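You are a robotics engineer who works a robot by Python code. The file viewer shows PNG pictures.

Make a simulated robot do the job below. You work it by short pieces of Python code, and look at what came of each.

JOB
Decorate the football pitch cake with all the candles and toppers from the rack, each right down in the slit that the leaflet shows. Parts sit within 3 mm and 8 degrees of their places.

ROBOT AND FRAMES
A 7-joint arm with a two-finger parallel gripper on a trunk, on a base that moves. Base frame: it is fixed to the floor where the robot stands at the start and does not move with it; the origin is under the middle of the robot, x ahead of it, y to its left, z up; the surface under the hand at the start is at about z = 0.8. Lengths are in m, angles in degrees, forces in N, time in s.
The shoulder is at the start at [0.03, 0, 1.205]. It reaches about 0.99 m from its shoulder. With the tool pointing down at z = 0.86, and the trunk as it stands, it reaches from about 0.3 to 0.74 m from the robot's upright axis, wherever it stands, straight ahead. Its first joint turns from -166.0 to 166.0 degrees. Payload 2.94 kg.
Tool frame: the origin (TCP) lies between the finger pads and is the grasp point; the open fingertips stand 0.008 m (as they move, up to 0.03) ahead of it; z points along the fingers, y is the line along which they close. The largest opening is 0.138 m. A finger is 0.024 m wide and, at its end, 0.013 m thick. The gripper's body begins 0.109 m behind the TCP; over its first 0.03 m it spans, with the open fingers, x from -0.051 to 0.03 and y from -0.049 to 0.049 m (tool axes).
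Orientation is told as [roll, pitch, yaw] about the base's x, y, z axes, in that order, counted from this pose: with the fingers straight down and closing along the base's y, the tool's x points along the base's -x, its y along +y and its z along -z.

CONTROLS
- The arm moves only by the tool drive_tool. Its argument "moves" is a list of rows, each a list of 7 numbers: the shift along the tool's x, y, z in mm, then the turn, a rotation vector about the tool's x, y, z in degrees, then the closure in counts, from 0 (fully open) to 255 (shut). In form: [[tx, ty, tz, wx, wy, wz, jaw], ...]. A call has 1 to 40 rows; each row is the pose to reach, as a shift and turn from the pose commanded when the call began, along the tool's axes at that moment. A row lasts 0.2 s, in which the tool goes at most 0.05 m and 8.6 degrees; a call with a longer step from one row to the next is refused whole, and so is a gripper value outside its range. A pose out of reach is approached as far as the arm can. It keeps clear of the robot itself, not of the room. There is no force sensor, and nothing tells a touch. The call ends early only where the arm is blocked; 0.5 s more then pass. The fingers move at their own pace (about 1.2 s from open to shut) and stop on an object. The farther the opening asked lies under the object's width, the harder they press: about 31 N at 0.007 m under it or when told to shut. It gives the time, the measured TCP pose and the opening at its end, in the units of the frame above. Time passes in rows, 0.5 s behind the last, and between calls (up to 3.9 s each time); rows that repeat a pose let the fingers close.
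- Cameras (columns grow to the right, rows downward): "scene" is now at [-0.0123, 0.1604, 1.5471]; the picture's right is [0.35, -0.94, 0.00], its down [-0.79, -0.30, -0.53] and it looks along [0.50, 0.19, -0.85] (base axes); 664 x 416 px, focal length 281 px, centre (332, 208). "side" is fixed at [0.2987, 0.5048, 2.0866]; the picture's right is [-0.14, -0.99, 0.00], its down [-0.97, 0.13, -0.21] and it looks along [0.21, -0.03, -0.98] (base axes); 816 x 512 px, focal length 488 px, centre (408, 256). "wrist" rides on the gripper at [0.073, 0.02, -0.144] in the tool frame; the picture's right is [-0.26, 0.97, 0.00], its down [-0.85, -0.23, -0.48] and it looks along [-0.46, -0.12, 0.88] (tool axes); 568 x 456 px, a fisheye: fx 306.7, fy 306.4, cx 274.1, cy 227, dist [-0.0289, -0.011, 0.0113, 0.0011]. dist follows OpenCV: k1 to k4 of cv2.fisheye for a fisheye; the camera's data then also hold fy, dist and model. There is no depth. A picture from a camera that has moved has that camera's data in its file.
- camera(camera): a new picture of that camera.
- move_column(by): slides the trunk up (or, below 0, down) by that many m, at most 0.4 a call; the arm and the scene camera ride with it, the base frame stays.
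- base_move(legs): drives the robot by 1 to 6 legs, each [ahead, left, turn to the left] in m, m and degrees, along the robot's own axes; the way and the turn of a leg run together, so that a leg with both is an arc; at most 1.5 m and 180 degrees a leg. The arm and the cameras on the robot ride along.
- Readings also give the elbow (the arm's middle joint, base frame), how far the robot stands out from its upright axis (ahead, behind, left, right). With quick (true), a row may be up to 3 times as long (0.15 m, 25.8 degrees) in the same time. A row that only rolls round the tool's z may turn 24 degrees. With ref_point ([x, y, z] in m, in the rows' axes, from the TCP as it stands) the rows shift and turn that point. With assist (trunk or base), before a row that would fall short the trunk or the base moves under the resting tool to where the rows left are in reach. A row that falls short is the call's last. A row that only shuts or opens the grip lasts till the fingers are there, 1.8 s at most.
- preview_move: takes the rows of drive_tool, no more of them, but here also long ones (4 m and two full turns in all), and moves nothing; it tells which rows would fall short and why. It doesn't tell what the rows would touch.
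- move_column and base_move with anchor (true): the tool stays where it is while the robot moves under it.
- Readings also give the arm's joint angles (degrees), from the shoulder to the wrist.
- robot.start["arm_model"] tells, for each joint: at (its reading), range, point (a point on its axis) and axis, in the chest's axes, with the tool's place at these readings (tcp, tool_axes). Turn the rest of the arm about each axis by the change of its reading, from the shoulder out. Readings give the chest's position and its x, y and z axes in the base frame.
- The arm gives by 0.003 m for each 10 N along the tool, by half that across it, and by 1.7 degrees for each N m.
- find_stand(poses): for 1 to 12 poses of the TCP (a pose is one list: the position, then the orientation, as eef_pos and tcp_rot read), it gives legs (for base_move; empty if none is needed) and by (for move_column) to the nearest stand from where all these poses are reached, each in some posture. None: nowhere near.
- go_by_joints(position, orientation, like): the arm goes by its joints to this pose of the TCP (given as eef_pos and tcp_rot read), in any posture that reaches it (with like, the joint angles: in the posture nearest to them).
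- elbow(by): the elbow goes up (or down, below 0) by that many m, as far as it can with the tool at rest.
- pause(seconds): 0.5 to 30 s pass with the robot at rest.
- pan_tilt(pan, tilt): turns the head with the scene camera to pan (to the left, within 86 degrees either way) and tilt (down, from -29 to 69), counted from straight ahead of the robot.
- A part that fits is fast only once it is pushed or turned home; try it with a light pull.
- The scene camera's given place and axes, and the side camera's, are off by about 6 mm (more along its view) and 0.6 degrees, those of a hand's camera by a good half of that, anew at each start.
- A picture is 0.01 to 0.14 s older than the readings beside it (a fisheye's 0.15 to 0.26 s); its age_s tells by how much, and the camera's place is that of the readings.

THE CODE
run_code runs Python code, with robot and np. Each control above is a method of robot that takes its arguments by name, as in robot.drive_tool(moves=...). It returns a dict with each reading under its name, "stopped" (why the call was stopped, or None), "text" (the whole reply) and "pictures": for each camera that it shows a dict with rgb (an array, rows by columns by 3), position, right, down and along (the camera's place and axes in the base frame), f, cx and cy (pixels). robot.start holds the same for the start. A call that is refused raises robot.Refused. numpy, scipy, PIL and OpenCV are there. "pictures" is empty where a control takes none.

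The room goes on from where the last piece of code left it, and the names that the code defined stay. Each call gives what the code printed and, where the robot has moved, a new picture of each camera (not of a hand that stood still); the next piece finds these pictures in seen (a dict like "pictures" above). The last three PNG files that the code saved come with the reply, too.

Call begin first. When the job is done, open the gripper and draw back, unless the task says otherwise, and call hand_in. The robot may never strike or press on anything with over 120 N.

Request:
begin()

```text
The code runs in /workdir/runs/start0.
time_s: 0.0
eef_pos: [0.3905, 0.1866, 1.1091]
tcp_rot: [0.0, 0.1, -0.1]
opening: 0.1378
joint angles: [-38.6, 10.7, -12.3, 114.4, 2.8, 55.2, 25.0]
elbow: [0.1099, 0.0579, 1.5539]
trunk travel left (down, up): [-0.425, 0.029]
robot x, y, heading: [-0.0015, -0.0005, -0.2]
stands out: [0.441, 0.283, 0.283, 0.283]
chest position: [0.0007, 0.0001, 1.2038]
chest axes: [[1.0, 0.0, 0.0], [0.0, 1.0, 0.0], [0.0, 0.0, 1.0]]
head pan, tilt: [20.6, 57.7]
at 0 s; pictures: scene, wrist, side
```

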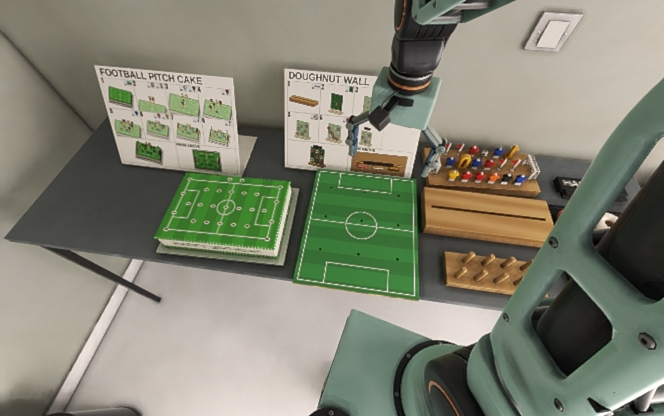

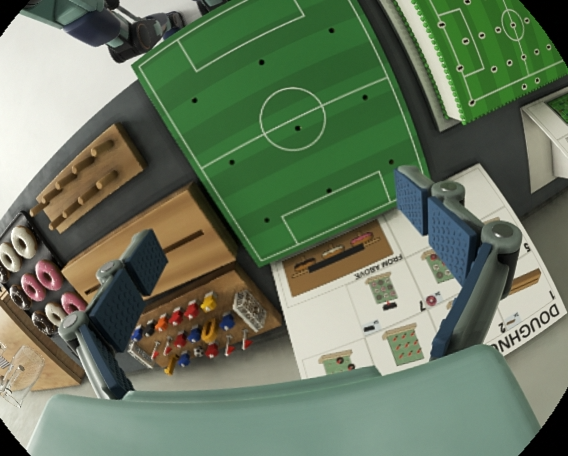

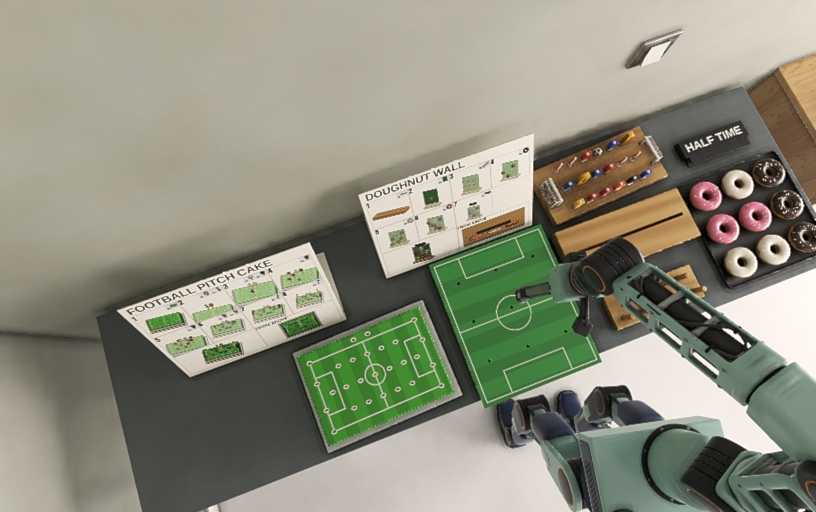

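```python
import cv2, json, os
from PIL import Image
print(os.getcwd())
for k,v in robot.start.items():
    if k!='pictures': print(k, v)
for k,p in robot.start['pictures'].items():
    print(k,{a:(b if a!='rgb' else b.shape) for a,b in p.items()})
def crop(p,x0,y0,x1,y1,s,name):
    im=p['rgb'] if isinstance(p,dict) else p
    c=cv2.resize(np.ascontiguousarray(im[y0:y1,x0:x1]),None,fx=s,fy=s,interpolation=cv2.INTER_CUBIC)
    Image.fromarray(c).save(name)
P=robot.start['pictures']
crop(P['scene'],80,50,310,280,5,'a.png')
crop(P['side'],520,110,700,250,6,'b.png')
crop(P['side'],100,230,480,460,3,'c.png')
```

```text
/workdir/runs/start0
stopped None
text time_s: 0.0
eef_pos: [0.3905, 0.1866, 1.1091]
tcp_rot: [0.0, 0.1, -0.1]
opening: 0.1378
joint angles: [-38.6, 10.7, -12.3, 114.4, 2.8, 55.2, 25.0]
elbow: [0.1099, 0.0579, 1.5539]
trunk travel left (down, up): [-0.425, 0.029]
robot x, y, heading: [-0.0015, -0.0005, -0.2]
stands out: [0.441, 0.283, 0.283, 0.283]
chest position: [0.0007, 0.0001, 1.2038]
chest axes: [[1.0, 0.0, 0.0], [0.0, 1.0, 0.0], [0.0, 0.0, 1.0]]
head pan, tilt: [20.6, 57.7]
time_s 0.0
eef_pos [0.3905, 0.1866, 1.1091]
tcp_rot [0.0, 0.1, -0.1]
opening 0.1378
joint angles [-38.6, 10.7, -12.3, 114.4, 2.8, 55.2, 25.0]
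elbow [0.1099, 0.0579, 1.5539]
trunk travel left (down, up) [-0.425, 0.029]
robot x, y, heading [-0.0015, -0.0005, -0.2]
stands out [0.441, 0.283, 0.283, 0.283]
chest position [0.0007, 0.0001, 1.2038]
chest axes [[1.0, 0.0, 0.0], [0.0, 1.0, 0.0], [0.0, 0.0, 1.0]]
head pan, tilt [20.6, 57.7]
arm_model {'at': [-38.61, 10.68, -12.26, 114.42, 2.76, 55.17, 24.98], 'range': [[-164.0, 164.0], [-84.0, 118.0], [-147.0, 147.0], [2.0, 147.0], [-164.0, 164.0], [-115.0, 115.0], [-172.0, 172.0]], 'point': [[0.03, 0.0, -0.14], [0.03, 0.0, 0.0], [0.0456, 0.0125, 0.1061], [0.1123, 0.0564, 0.3476], [0.2127, 0.105, 0.3116], [0.3897, 0.1875, 0.1757], [0.3897, 0.1875, 0.1057]], 'axis': [[0.0, 0.0, -1.0], [-0.624, 0.7814, 0.0], [0.1448, 0.1156, 0.9827], [-0.4467, 0.8938, -0.0394], [0.744, 0.3467, -0.5711], [-0.4223, 0.9065, 0.0001], [-0.0001, 0.0001, -1.0]], 'slides': [False, False, False, False, False, False, False], 'tcp': [0.3897, 0.1876, -0.0963], 'tool_axes': [[-1.0, 0.0, 0.0001], [0.0, 1.0, 0.0001], [-0.0001, 0.0001, -1.0]]}
scene {'position': array([-0.0123,  0.1604,  1.5471]), 'right': array([ 0.3522, -0.9359,  0.    ]), 'down': array([-0.7913, -0.2978, -0.534 ]), 'along': array([ 0.4998,  0.1881, -0.8455]), 'f': 281.4, 'cx': 332.0, 'cy': 208.0, 'age_s': 0.101, 'rgb': (416, 664, 3)}
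wrist {'position': array([0.3184, 0.2058, 1.2522]), 'right': array([2.619e-01, 9.651e-01, 5.000e-04]), 'down': array([ 0.8491, -0.2307,  0.4752]), 'along': array([ 0.4587, -0.1241, -0.8798]), 'f': 306.7, 'cx': 274.1, 'cy': 227.0, 'fy': 306.4, 'dist': array([-0.0289, -0.011 ,  0.0113,  0.0011]), 'model': 'fisheye', 'age_s': 0.167, 'rgb': (456, 568, 3)}
side {'position': array([0.2987, 0.5048, 2.0866]), 'right': array([-0.1354, -0.9908,  0.    ]), 'down': array([-0.9677,  0.1323, -0.2145]), 'along': array([ 0.2125, -0.029 , -0.9767]), 'f': 488.0, 'cx': 408.0, 'cy': 256.0, 'age_s': 0.105, 'rgb': (512, 816, 3)}
at 0 s; pictures: a.png, b.png, c.png
```

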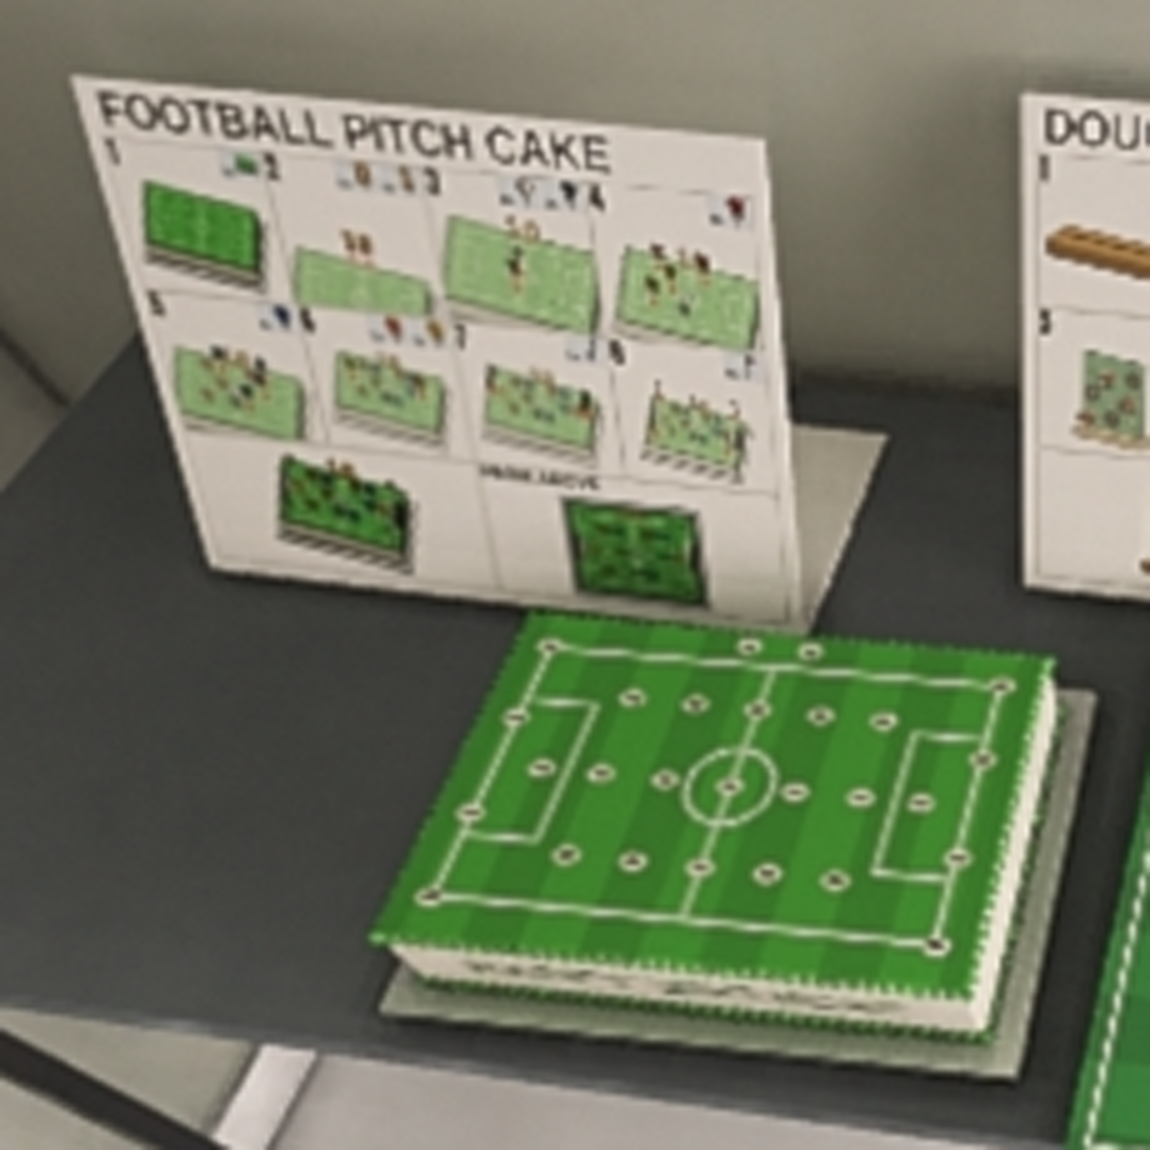

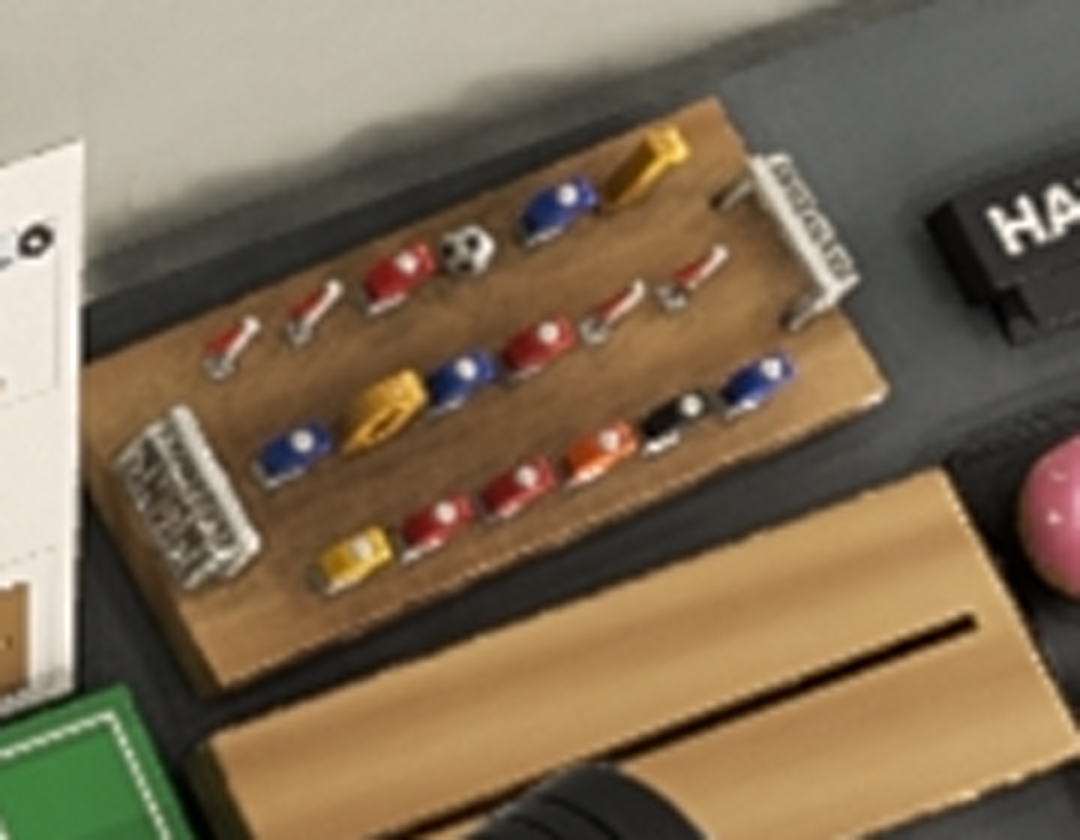

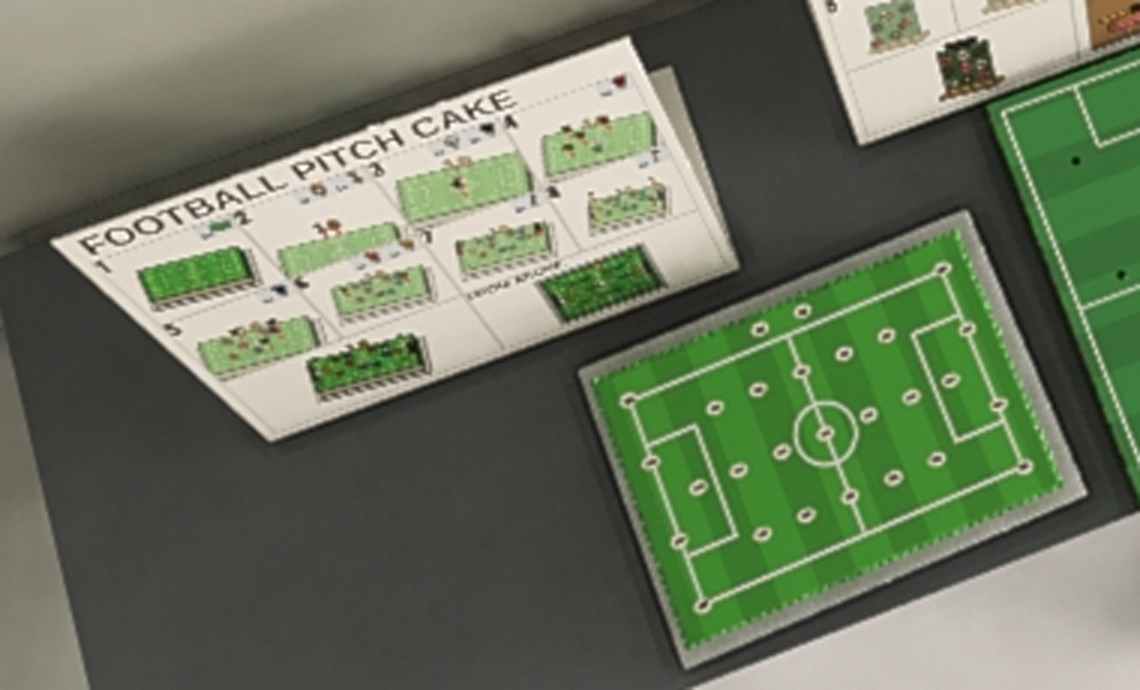

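```python
import time
from scipy.spatial.transform import Rotation as Rot
R0=np.diag([-1.,1,-1])
def Rof(rpy): return Rot.from_euler('xyz',rpy,degrees=True).as_matrix()@R0
def rpyof(R): return Rot.from_matrix(R@R0).as_euler('xyz',degrees=True)
def camR(p): 
    M=np.array([p['right'],p['down'],p['along']]).T
    U,S,V=np.linalg.svd(M); return U@V
def unproj_cam(p,uv):
    uv=np.atleast_2d(np.array(uv,float))
    if p.get('model')=='fisheye':
        K=np.array([[p['f'],0,p['cx']],[0,p['fy'],p['cy']],[0,0,1]])
        x=(uv[:,0]-p['cx'])/p['f']; y=(uv[:,1]-p['cy'])/p['fy']
        td=np.hypot(x,y); th=td.copy(); k=p['dist']
        for i in range(10):
            th=td/(1+k[0]*th**2+k[1]*th**4+k[2]*th**6+k[3]*th**8)
        s=np.sin(th)/np.maximum(td,1e-9)
        return np.c_[x*s,y*s,np.cos(th)]
    d=np.c_[(uv[:,0]-p['cx'])/p['f'],(uv[:,1]-p['cy'])/p['f'],np.ones(len(uv))]
    return d/np.linalg.norm(d,axis=1)[:,None]
def rays(p,uv): return unproj_cam(p,uv)@camR(p).T
def proj_cam(p,c):
    c=np.atleast_2d(c)
    if p.get('model')=='fisheye':
        r=np.hypot(c[:,0],c[:,1]); th=np.arctan2(r,c[:,2]); k=p['dist']
        td=th*(1+k[0]*th**2+k[1]*th**4+k[2]*th**6+k[3]*th**8)
        s=td/np.maximum(r,1e-12)
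        return np.c_[p['cx']+p['f']*c[:,0]*s,p['cy']+p['fy']*c[:,1]*s]
    return np.c_[p['cx']+p['f']*c[:,0]/c[:,2],p['cy']+p['f']*c[:,1]/c[:,2]]
def proj(p,X): return proj_cam(p,(np.atleast_2d(X)-p['position'])@camR(p))
def onz(p,uv,z):
    d=rays(p,uv); t=(z-p['position'][2])/d[:,2]; return p['position']+d*t[:,None]
def tri(obs):
    A=np.zeros((3,3));b=np.zeros(3)
    for p,uv in obs:
        d=rays(p,uv)[0];M=np.eye(3)-np.outer(d,d);A+=M;b+=M@p['position']
    X=np.linalg.solve(A,b)
    return X,[np.round(proj(p,X)[0]-uv,1) for p,uv in obs]
np.set_printoptions(precision=4,suppress=True,linewidth=160)
S,D=P['scene'],P['side']
sc=lambda x,y:(80+x/5-.4,50+y/5-.4); sd=lambda x,y:(100+x/3-.33,230+y/3-.33)
for n,a,b in [('FL',(549,647),(629,400)),('FR',(1002,686),(941,269)),('NL',(430,895),(703,605)),('NR',(935,944),(1024,466)),('C',(730,786),(826,433)),
  ('leaf TL',(72,75),(50,241)),('leaf TR',(765,140),(630,36)),('leaf BL',(211,568),(270,441)),('leaf BR',(803,632),(738,266)),('board NL',(380,1013),(685,669)),('board NR',(1020,1077),(1086,494))]:
    print(n,*tri([(S,sc(*a)),(D,sd(*b))]))
print('table',onz(D,[(97,316),(143,511),(742,87),(230,488),(816,268)],0.8))
print('rack',onz(D,[(533,171),(639,126),(668,175),(557,224)],0.83))
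print('leaf2',tri([(S,(284,69)),(D,(359,192))]),tri([(S,(284,167)),(D,(386,278))]), onz(D,[(534,134)],1.03),onz(D,[(533,227)],0.8))
```

```text
FL [0.3291 0.7422 0.8814] [array([ 0.9, -0.4]), array([-0.6,  1. ])]
FR [0.4005 0.4786 0.8765] [array([ 0.5, -0.2]), array([-0.4,  0.5])]
NL [0.1653 0.699  0.883 ] [array([ 1.1, -0.5]), array([-0.5,  1.2])]
NR [0.2355 0.4351 0.8788] [array([ 0.9, -0.4]), array([-0.6,  0.9])]
C [0.2822 0.5884 0.8802] [array([ 0.9, -0.4]), array([-0.5,  0.9])]
leaf TL [0.4859 1.0893 1.0758] [array([ 0.5, -0.1]), array([-0.4,  0.5])]
leaf TR [0.5777 0.6802 1.0727] [array([ 0.6, -0.2]), array([-0.5,  0.6])]
leaf BL [0.3384 1.0578 0.8155] [array([ 0.8, -0.3]), array([-0.5,  0.9])]
leaf BR [0.4318 0.6509 0.8154] [array([ 0.5, -0.2]), array([-0.4,  0.6])]
board NL [0.1111 0.7287 0.8195] [array([ 1. , -0.5]), array([-0.4,  1.2])]
board NR [0.2036 0.3822 0.812 ] [array([ 0.4, -0.2]), array([-0.3,  0.4])]
table [[ 0.5294  1.2983  0.8   ]
 [ 0.0392  1.188   0.8   ]
 [ 0.9473 -0.5686  0.8   ]
 [ 0.0624  0.9762  0.8   ]
 [ 0.3976 -0.6142  0.8   ]]
rack [[ 0.7621  0.0957  0.83  ]
 [ 0.8538 -0.2239  0.83  ]
 [ 0.7006 -0.2681  0.83  ]
 [ 0.605   0.0607  0.83  ]]
leaf2 (array([0.6749, 0.5651, 1.0683]), [array([ 1.3, -0.5]), array([-1.3,  1.4])]) (array([0.5236, 0.5348, 0.8086]), [array([ 0.7, -0.3]), array([-0.7,  0.8])]) [[0.7788 0.1409 1.03  ]] [[0.6128 0.1169 0.8   ]]
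at 0 s; pictures: none, as the robot has not moved
```

```python
ims=[]
for pan,tilt in [(80,60),(-70,60)]:
    r=robot.pan_tilt(pan=pan,tilt=tilt)
    p=robot.camera(camera='scene')['pictures']['scene']
    ims.append(p['rgb'])
Image.fromarray(np.vstack(ims)).save('a.png')
r=robot.pan_tilt(pan=20,tilt=57)
print(r['text'])
```

```text
time_s: 6.5
eef_pos: [0.3905, 0.1867, 1.1091]
tcp_rot: [0.0, 0.1, -0.1]
opening: 0.1378
joint angles: [-38.6, 10.7, -12.3, 114.4, 2.8, 55.2, 25.0]
elbow: [0.1099, 0.0579, 1.5539]
trunk travel left (down, up): [-0.425, 0.029]
robot x, y, heading: [-0.0015, -0.0005, -0.2]
stands out: [0.441, 0.283, 0.283, 0.283]
chest position: [0.0007, 0.0001, 1.2038]
chest axes: [[1.0, 0.0, 0.0], [0.0, 1.0, 0.0], [0.0, 0.0, 1.0]]
head pan, tilt: [19.9, 57.0]
at 6 s; pictures: scene, wrist, side, a.png
```

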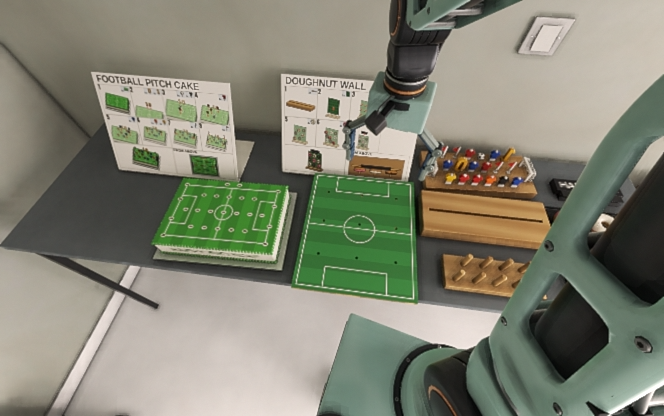

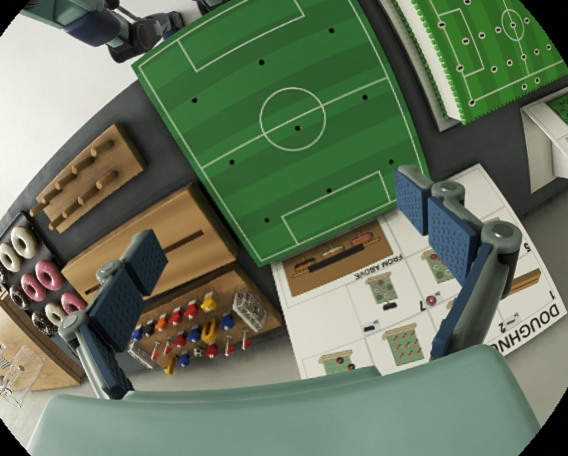

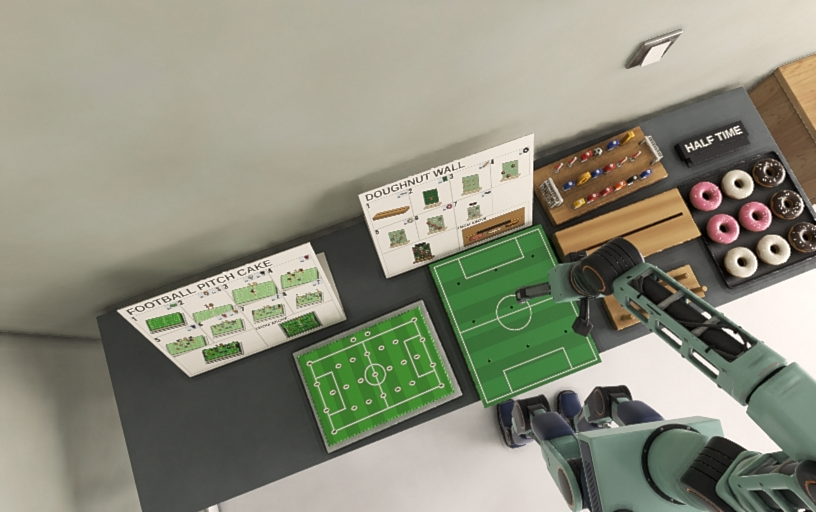

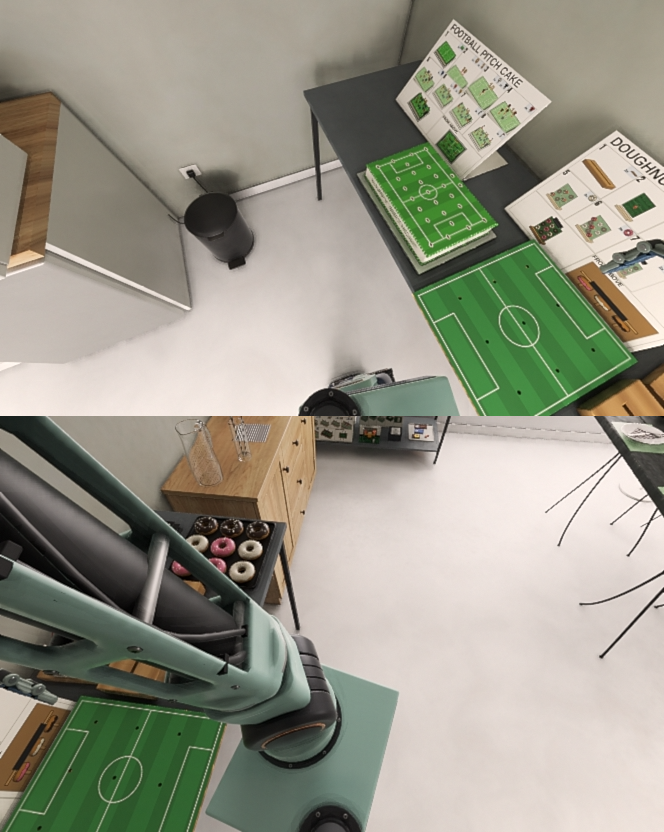

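```python
last={}
def upd(r):
    global last
    last=r
    return r
def st(r=None):
    r=r or last
    print('t',r['time_s'],'pos',r['eef_pos'],'rot',r['tcp_rot'],'open',r['opening'],'q',r['joint angles'],'base',r['robot x, y, heading'],'chest',r['chest position'],'stop',r['stopped'])
print(onz(D,[(485,406),(600,362)],0.81)@np.array([[.965,-.263],[.263,.965],[0,0]]))
r=upd(robot.base_move(legs=[[0,0,15.2],[-0.02,0.42,0]]))
print(r['text'])
```

```text
[[ 0.2488  0.2718]
 [ 0.2317 -0.0443]]
time_s: 11.6
eef_pos: [0.1941, 0.687, 1.108]
tcp_rot: [0.0, 0.0, 15.5]
opening: 0.1378
joint angles: [-38.6, 10.7, -12.3, 114.4, 2.7, 55.2, 25.0]
elbow: [-0.0387, 0.4877, 1.5547]
trunk travel left (down, up): [-0.425, 0.029]
robot x, y, heading: [-0.1307, 0.403, 15.1]
stands out: [0.441, 0.283, 0.283, 0.283]
chest position: [-0.1315, 0.4024, 1.2052]
chest axes: [[0.9637, 0.267, -0.0001], [-0.267, 0.9637, 0.0002], [0.0001, -0.0002, 1.0]]
head pan, tilt: [19.9, 57.0]
at 12 s; pictures: scene, wrist, side
```

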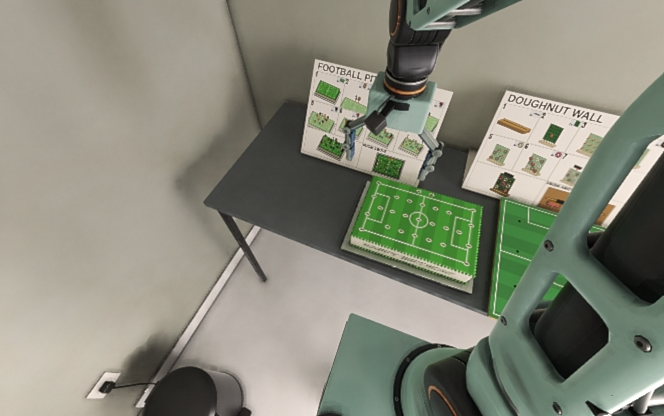

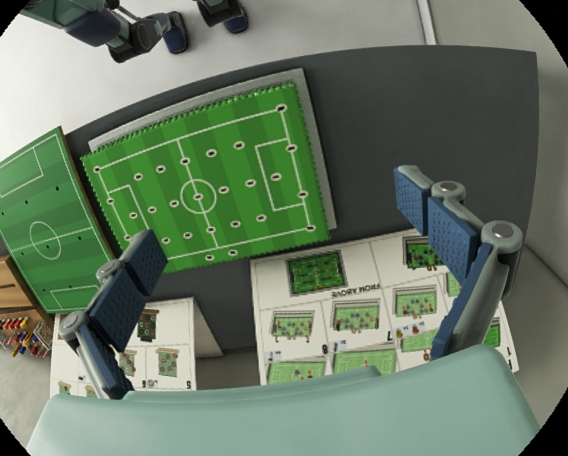

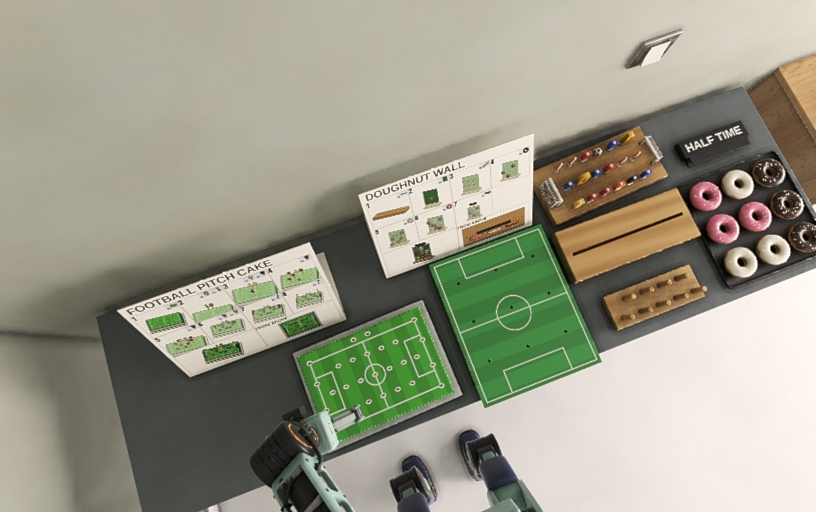

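```python
import pickle
JAW=0
def pose(r=None):
    r=r or last
    return np.array(r['eef_pos'],float),Rof(r['tcp_rot'])
def mkrows(way,jaw=None,v=0.04,w=7.0,start=None,ease=True):
    """way: list of (pos,R) absolute; rows relative to the measured pose"""
    p0,Ra=start or pose(); rows=[]; pp,Rp=p0,Ra
    jaw=JAW if jaw is None else jaw
    for item in way:
        p,R=item[0],item[1]; vv=item[2] if len(item)>2 else v
        p=np.array(p,float)
        rv=Rot.from_matrix(Rp.T@R).as_rotvec()
        n=max(1,int(np.ceil(max(np.linalg.norm(p-pp)/vv,np.degrees(np.linalg.norm(rv))/w)-1e-6)))
        for i in range(1,n+1):
            s=i/n
            pi=pp+(p-pp)*s; Ri=Rp@Rot.from_rotvec(rv*s).as_matrix()
            rows.append([*(Ra.T@(pi-p0)*1000),*Rot.from_matrix(Ra.T@Ri).as_rotvec(degrees=True),jaw])
        pp,Rp=p,R
    return [[float(x) for x in r[:6]]+[int(r[6])] for r in rows]
def go(p,R=None,v=0.04,w=7.0,jaw=None,hold=0,quiet=False,**kw):
    return gow([(p,pose()[1] if R is None else R)],v=v,w=w,jaw=jaw,hold=hold,quiet=quiet,**kw)
def gow(way,v=0.04,w=7.0,jaw=None,hold=0,quiet=False,**kw):
    global JAW
    if jaw is not None: JAW=jaw
    rows=mkrows(way,v=v,w=w)
    rows+= [rows[-1]]*hold
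    assert len(rows)<=40,len(rows)
    r=upd(robot.drive_tool(moves=rows,**kw))
    e=np.array(way[-1][0])-pose()[0]
    if r['stopped'] or np.linalg.norm(e)>0.003: print('!! short',e*1000,r['stopped'], r['text'].split('\n')[0])
    if not quiet: st()
    return r
def prev(way,**kw):
    r=robot.preview_move(moves=mkrows(way,**kw)); print(r['text']); return r
def snap(c='wrist'):
    p=robot.camera(camera=c)['pictures'][c]; p['tcp']=pose(); p['open']=last['opening']; return p
CP=np.array([0.073,0.02,-0.144])
w0=P['wrist']; CR=Rof(robot.start['tcp_rot']).T@camR(w0); print(CR, Rof(robot.start['tcp_rot']).T@(w0['position']-robot.start['eef_pos']))
LBL=np.array([0.3384,1.0578,0.8155]);La=np.array([0.0926,-0.408,0]);La/=np.linalg.norm(La)
Lb=np.array([0.1467,0.0304,0.259]);Lb-=La*(La@Lb);Lb/=np.linalg.norm(Lb);Ln=np.cross(La,Lb);print(La,Lb,Ln)
def Rt(yaw,pitch=0,roll=0): return Rof([roll,-pitch,yaw])   # pitch>0: fingers lean forward
R=Rt(20,40)
tgt=LBL+La*0.21+Lb*0.15
cam=tgt-(R@CR[:,2])*0.28
p=cam-R@CP
print(p,(p-LBL)@Ln, R[:,2], R@CR[:,2])
_=prev([(p,R)])
```

```text
[[-0.2602 -0.8487 -0.4605]
 [ 0.9655 -0.2292 -0.1233]
 [-0.0009 -0.4767  0.8791]] [ 0.0724  0.0191 -0.143 ]
[ 0.2213 -0.9752  0.    ] [0.4882 0.1108 0.8657] [-0.8442 -0.1916  0.5006]
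[0.3512 0.8462 0.9876] 0.1159315690107705 [ 0.604   0.2198 -0.766 ] [ 0.9046  0.1981 -0.3774]
every row is in reach
at 12 s; pictures: scene, wrist, side
```

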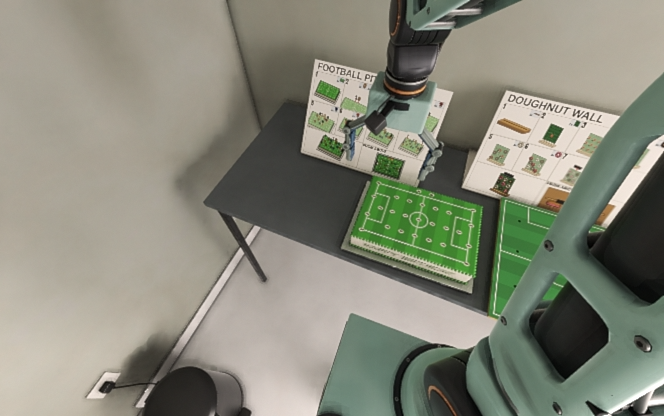

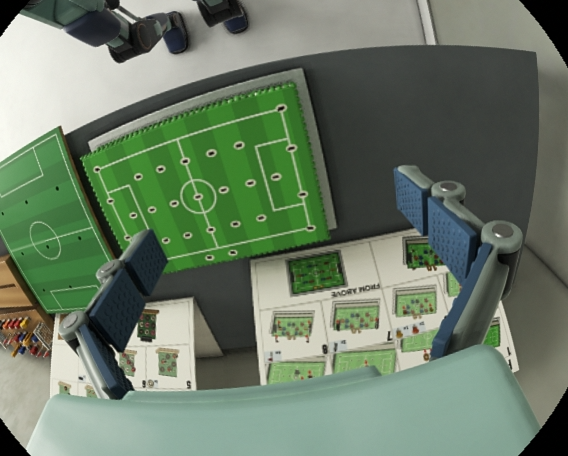

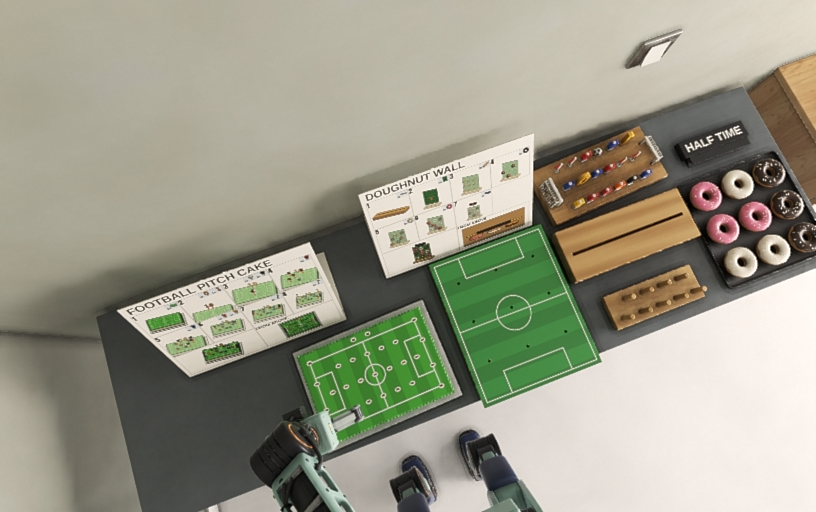

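```python
def rect(p,O,a,b,x0,x1,y0,y1,res):
    xs=np.arange(x0,x1,res); ys=np.arange(y1,y0,-res)
    X=O+xs[None,:,None]*a+ys[:,None,None]*b
    uv=proj(p,X.reshape(-1,3)).reshape(len(ys),len(xs),2).astype(np.float32)
    return cv2.remap(p['rgb'],uv[...,0],uv[...,1],cv2.INTER_CUBIC)
def save(im,n): Image.fromarray(im).save(n)
go(p+[0,0,0.02],R)
w1=snap()
save(rect(w1,LBL,La,Lb,-0.02,0.44,-0.02,0.32,0.00035),'a.png')
```

```text
t 13.5 pos [0.3526, 0.8443, 1.0077] rot [-0.2, -39.9, 20.0] open 0.1378 q [-64.4, 41.3, -35.3, 107.5, -18.9, 4.2, 57.1] base [-0.1307, 0.4032, 15.1] chest [-0.1318, 0.4025, 1.2052] stop None
at 13 s; pictures: scene, wrist, side, a.png
```

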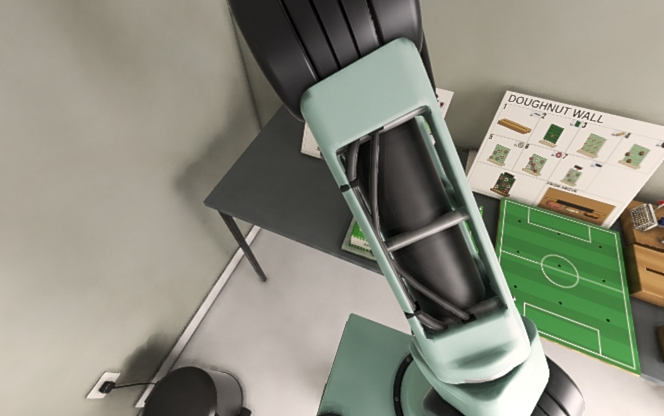

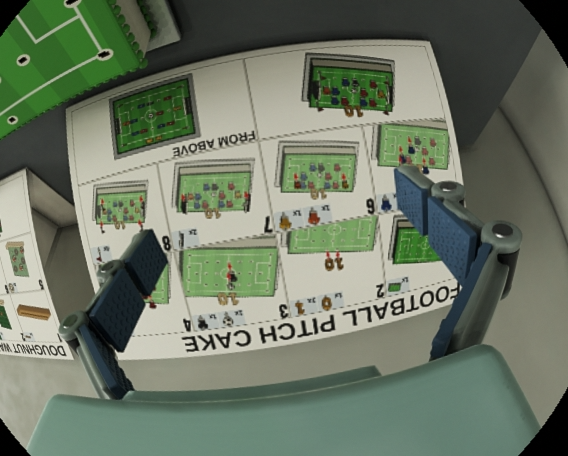

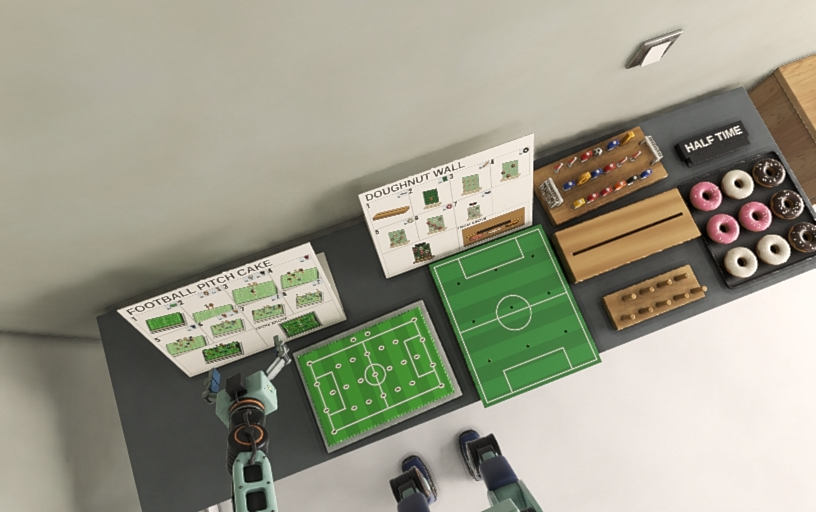

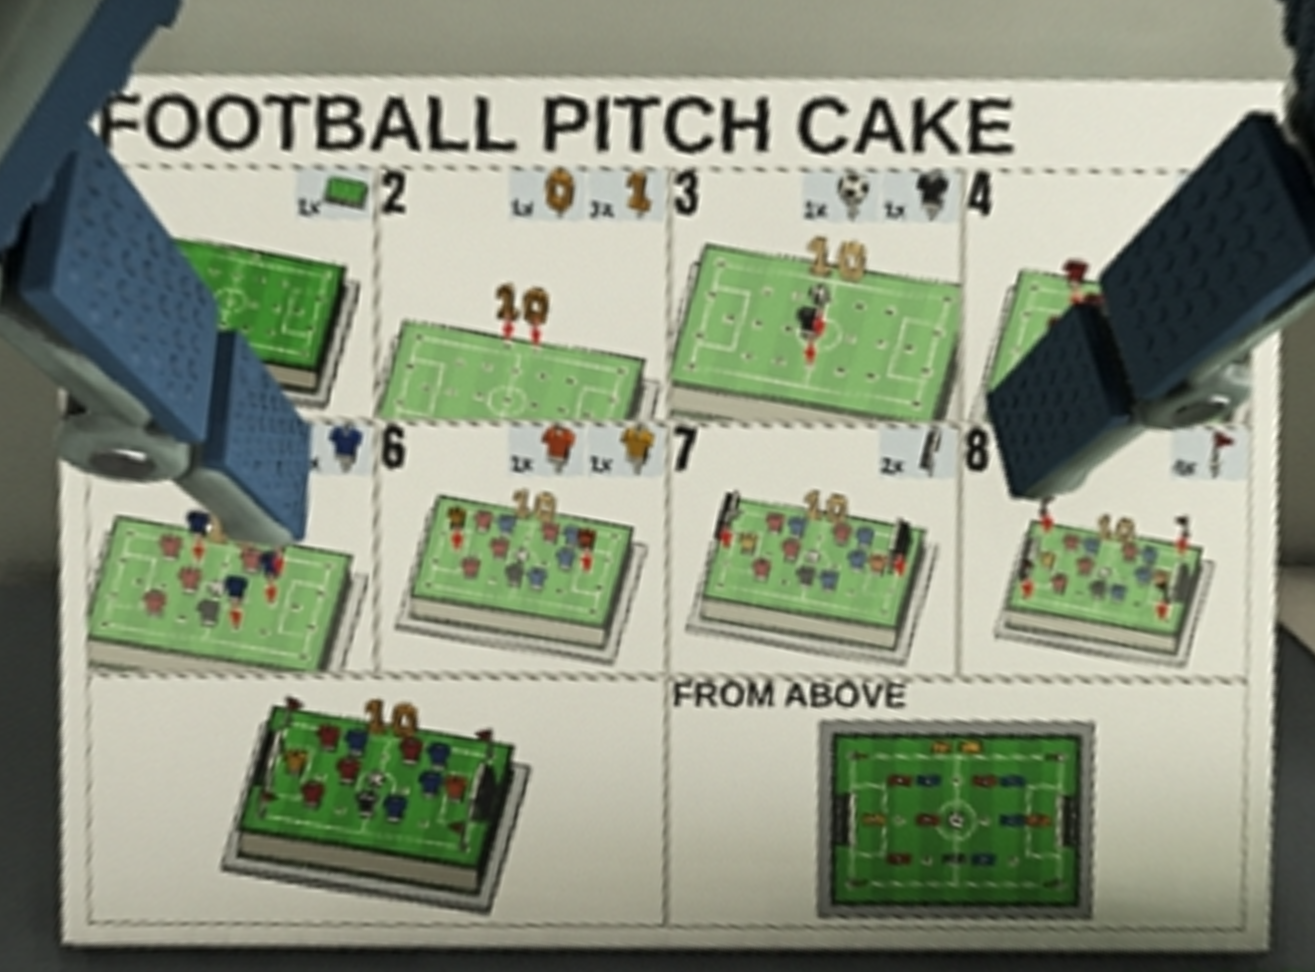

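```python
def leafview(a,b,R,clear=0.035):
    tcp=LBL+La*a+Lb*b+Ln*clear
    go(tcp,R,quiet=True); return snap()
R=Rt(13,42)
LV={}
LV['above']=leafview(0.315,0.085,R,0.04); st()
save(rect(LV['above'],LBL,La,Lb,0.25,0.38,-0.02,0.08,0.00011),'a.png')
save(rect(LV['above'],LBL,La,Lb,0.20,0.42,0.07,0.18,0.00016),'b.png')
```

```text
!! short [ 1.3513 -2.6327 -1.2937] None time_s: 14.8
t 14.8 pos [0.4145, 0.755, 0.9104] rot [0.6, -42.1, 12.7] open 0.1378 q [-56.8, 56.3, -38.3, 109.9, -13.5, -13.3, 59.2] base [-0.1307, 0.4032, 15.1] chest [-0.1316, 0.4022, 1.2052] stop None
at 15 s; pictures: scene, wrist, side, a.png, b.png
```

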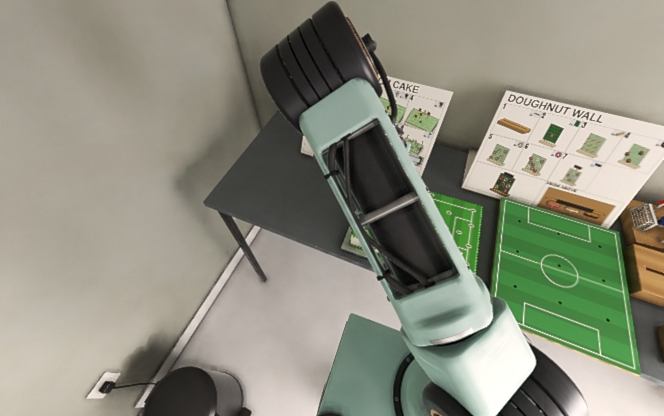

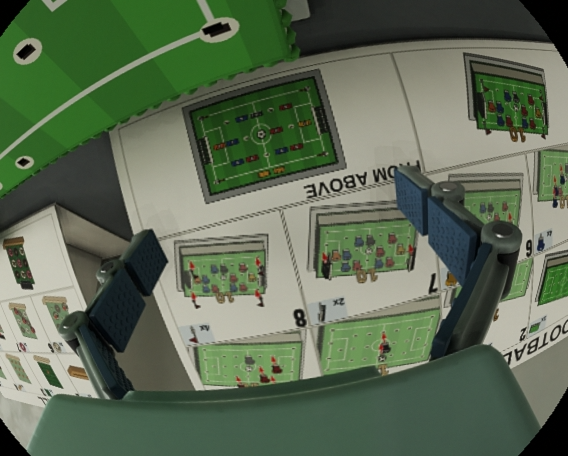

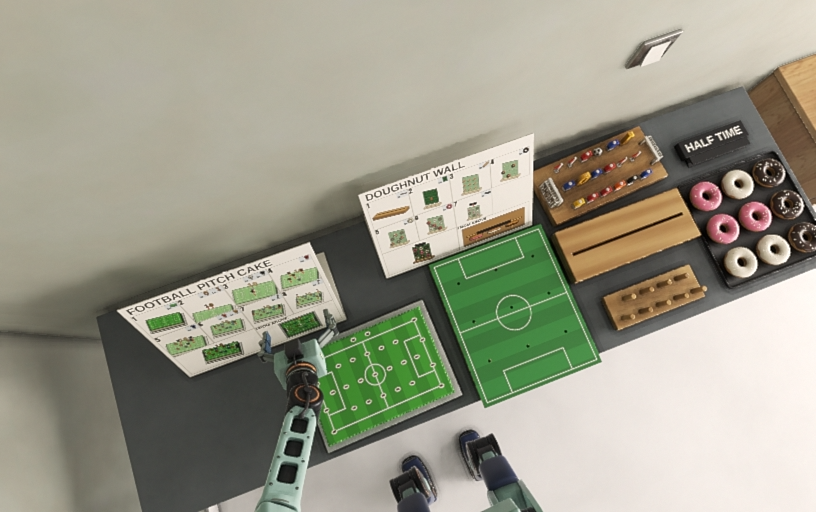

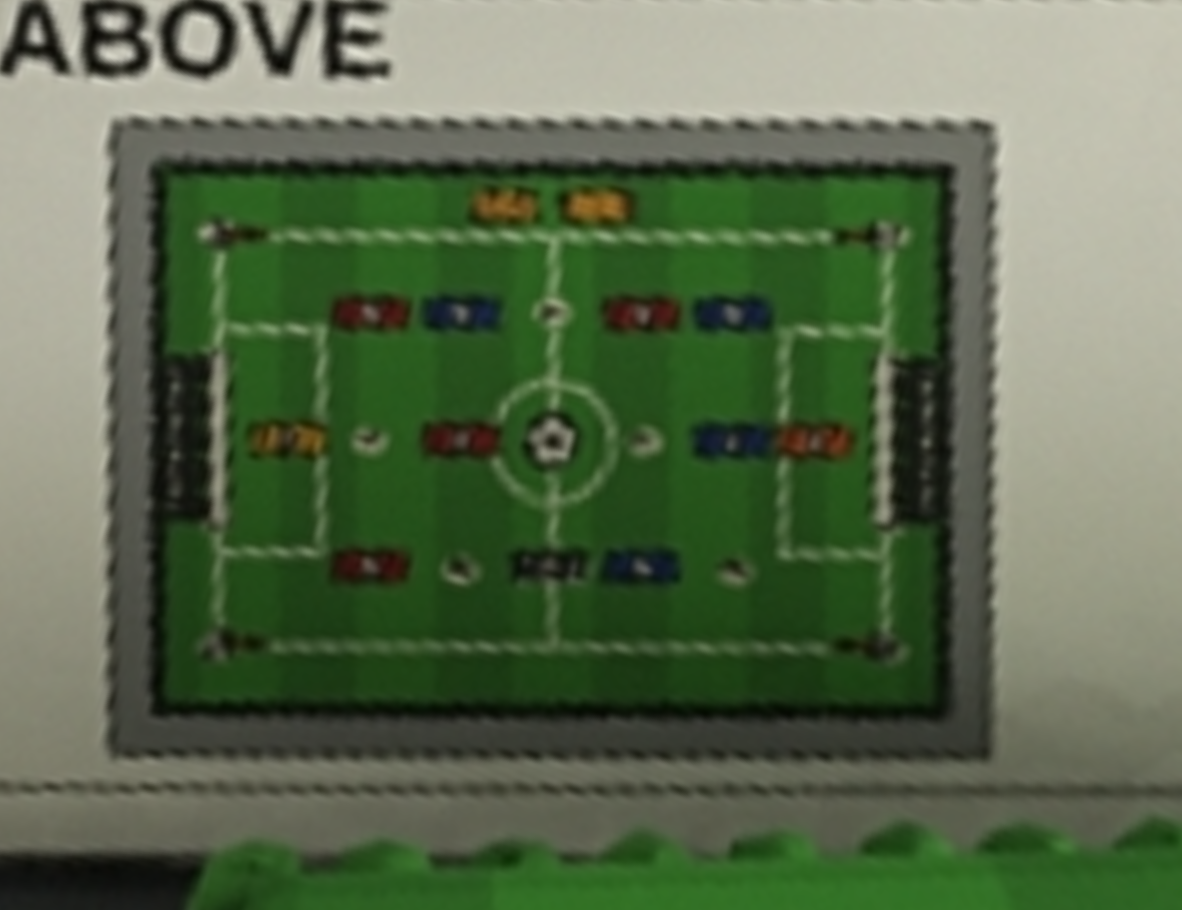

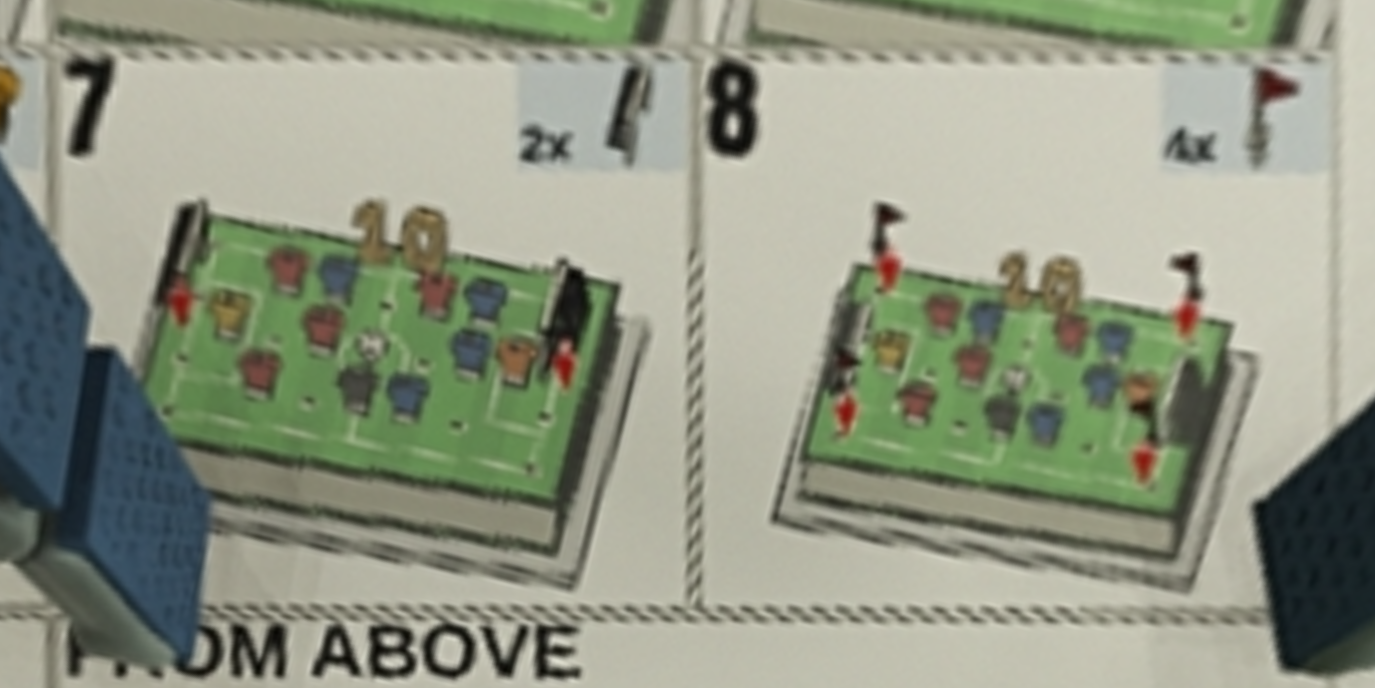

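```python
go(pose()[0]+Ln*0.04+[0,0,0.01],quiet=True)
go(LBL+La*0.13+Lb*0.10+Ln*0.07,R,quiet=True)
LV['final']=leafview(0.12,0.10,R,0.04)
save(rect(LV['final'],LBL,La,Lb,0.045,0.175,-0.015,0.085,0.00011),'a.png')
LV['56']=leafview(0.11,0.17,R,0.04)
save(rect(LV['56'],LBL,La,Lb,0.0,0.22,0.07,0.18,0.00016),'b.png')
LV['23']=leafview(0.21,0.26,R,0.04)
save(rect(LV['23'],LBL,La,Lb,0.10,0.33,0.16,0.27,0.00016),'c.png')
st()
```

```text
t 20.1 pos [0.4779, 0.8733, 1.0593] rot [0.0, -42.0, 13.2] open 0.1378 q [-48.6, 48.0, -28.4, 80.6, -10.2, 20.2, 46.1] base [-0.1307, 0.4031, 15.1] chest [-0.1312, 0.4023, 1.2051] stop None
at 20 s; pictures: scene, wrist, side, a.png, b.png, c.png
```

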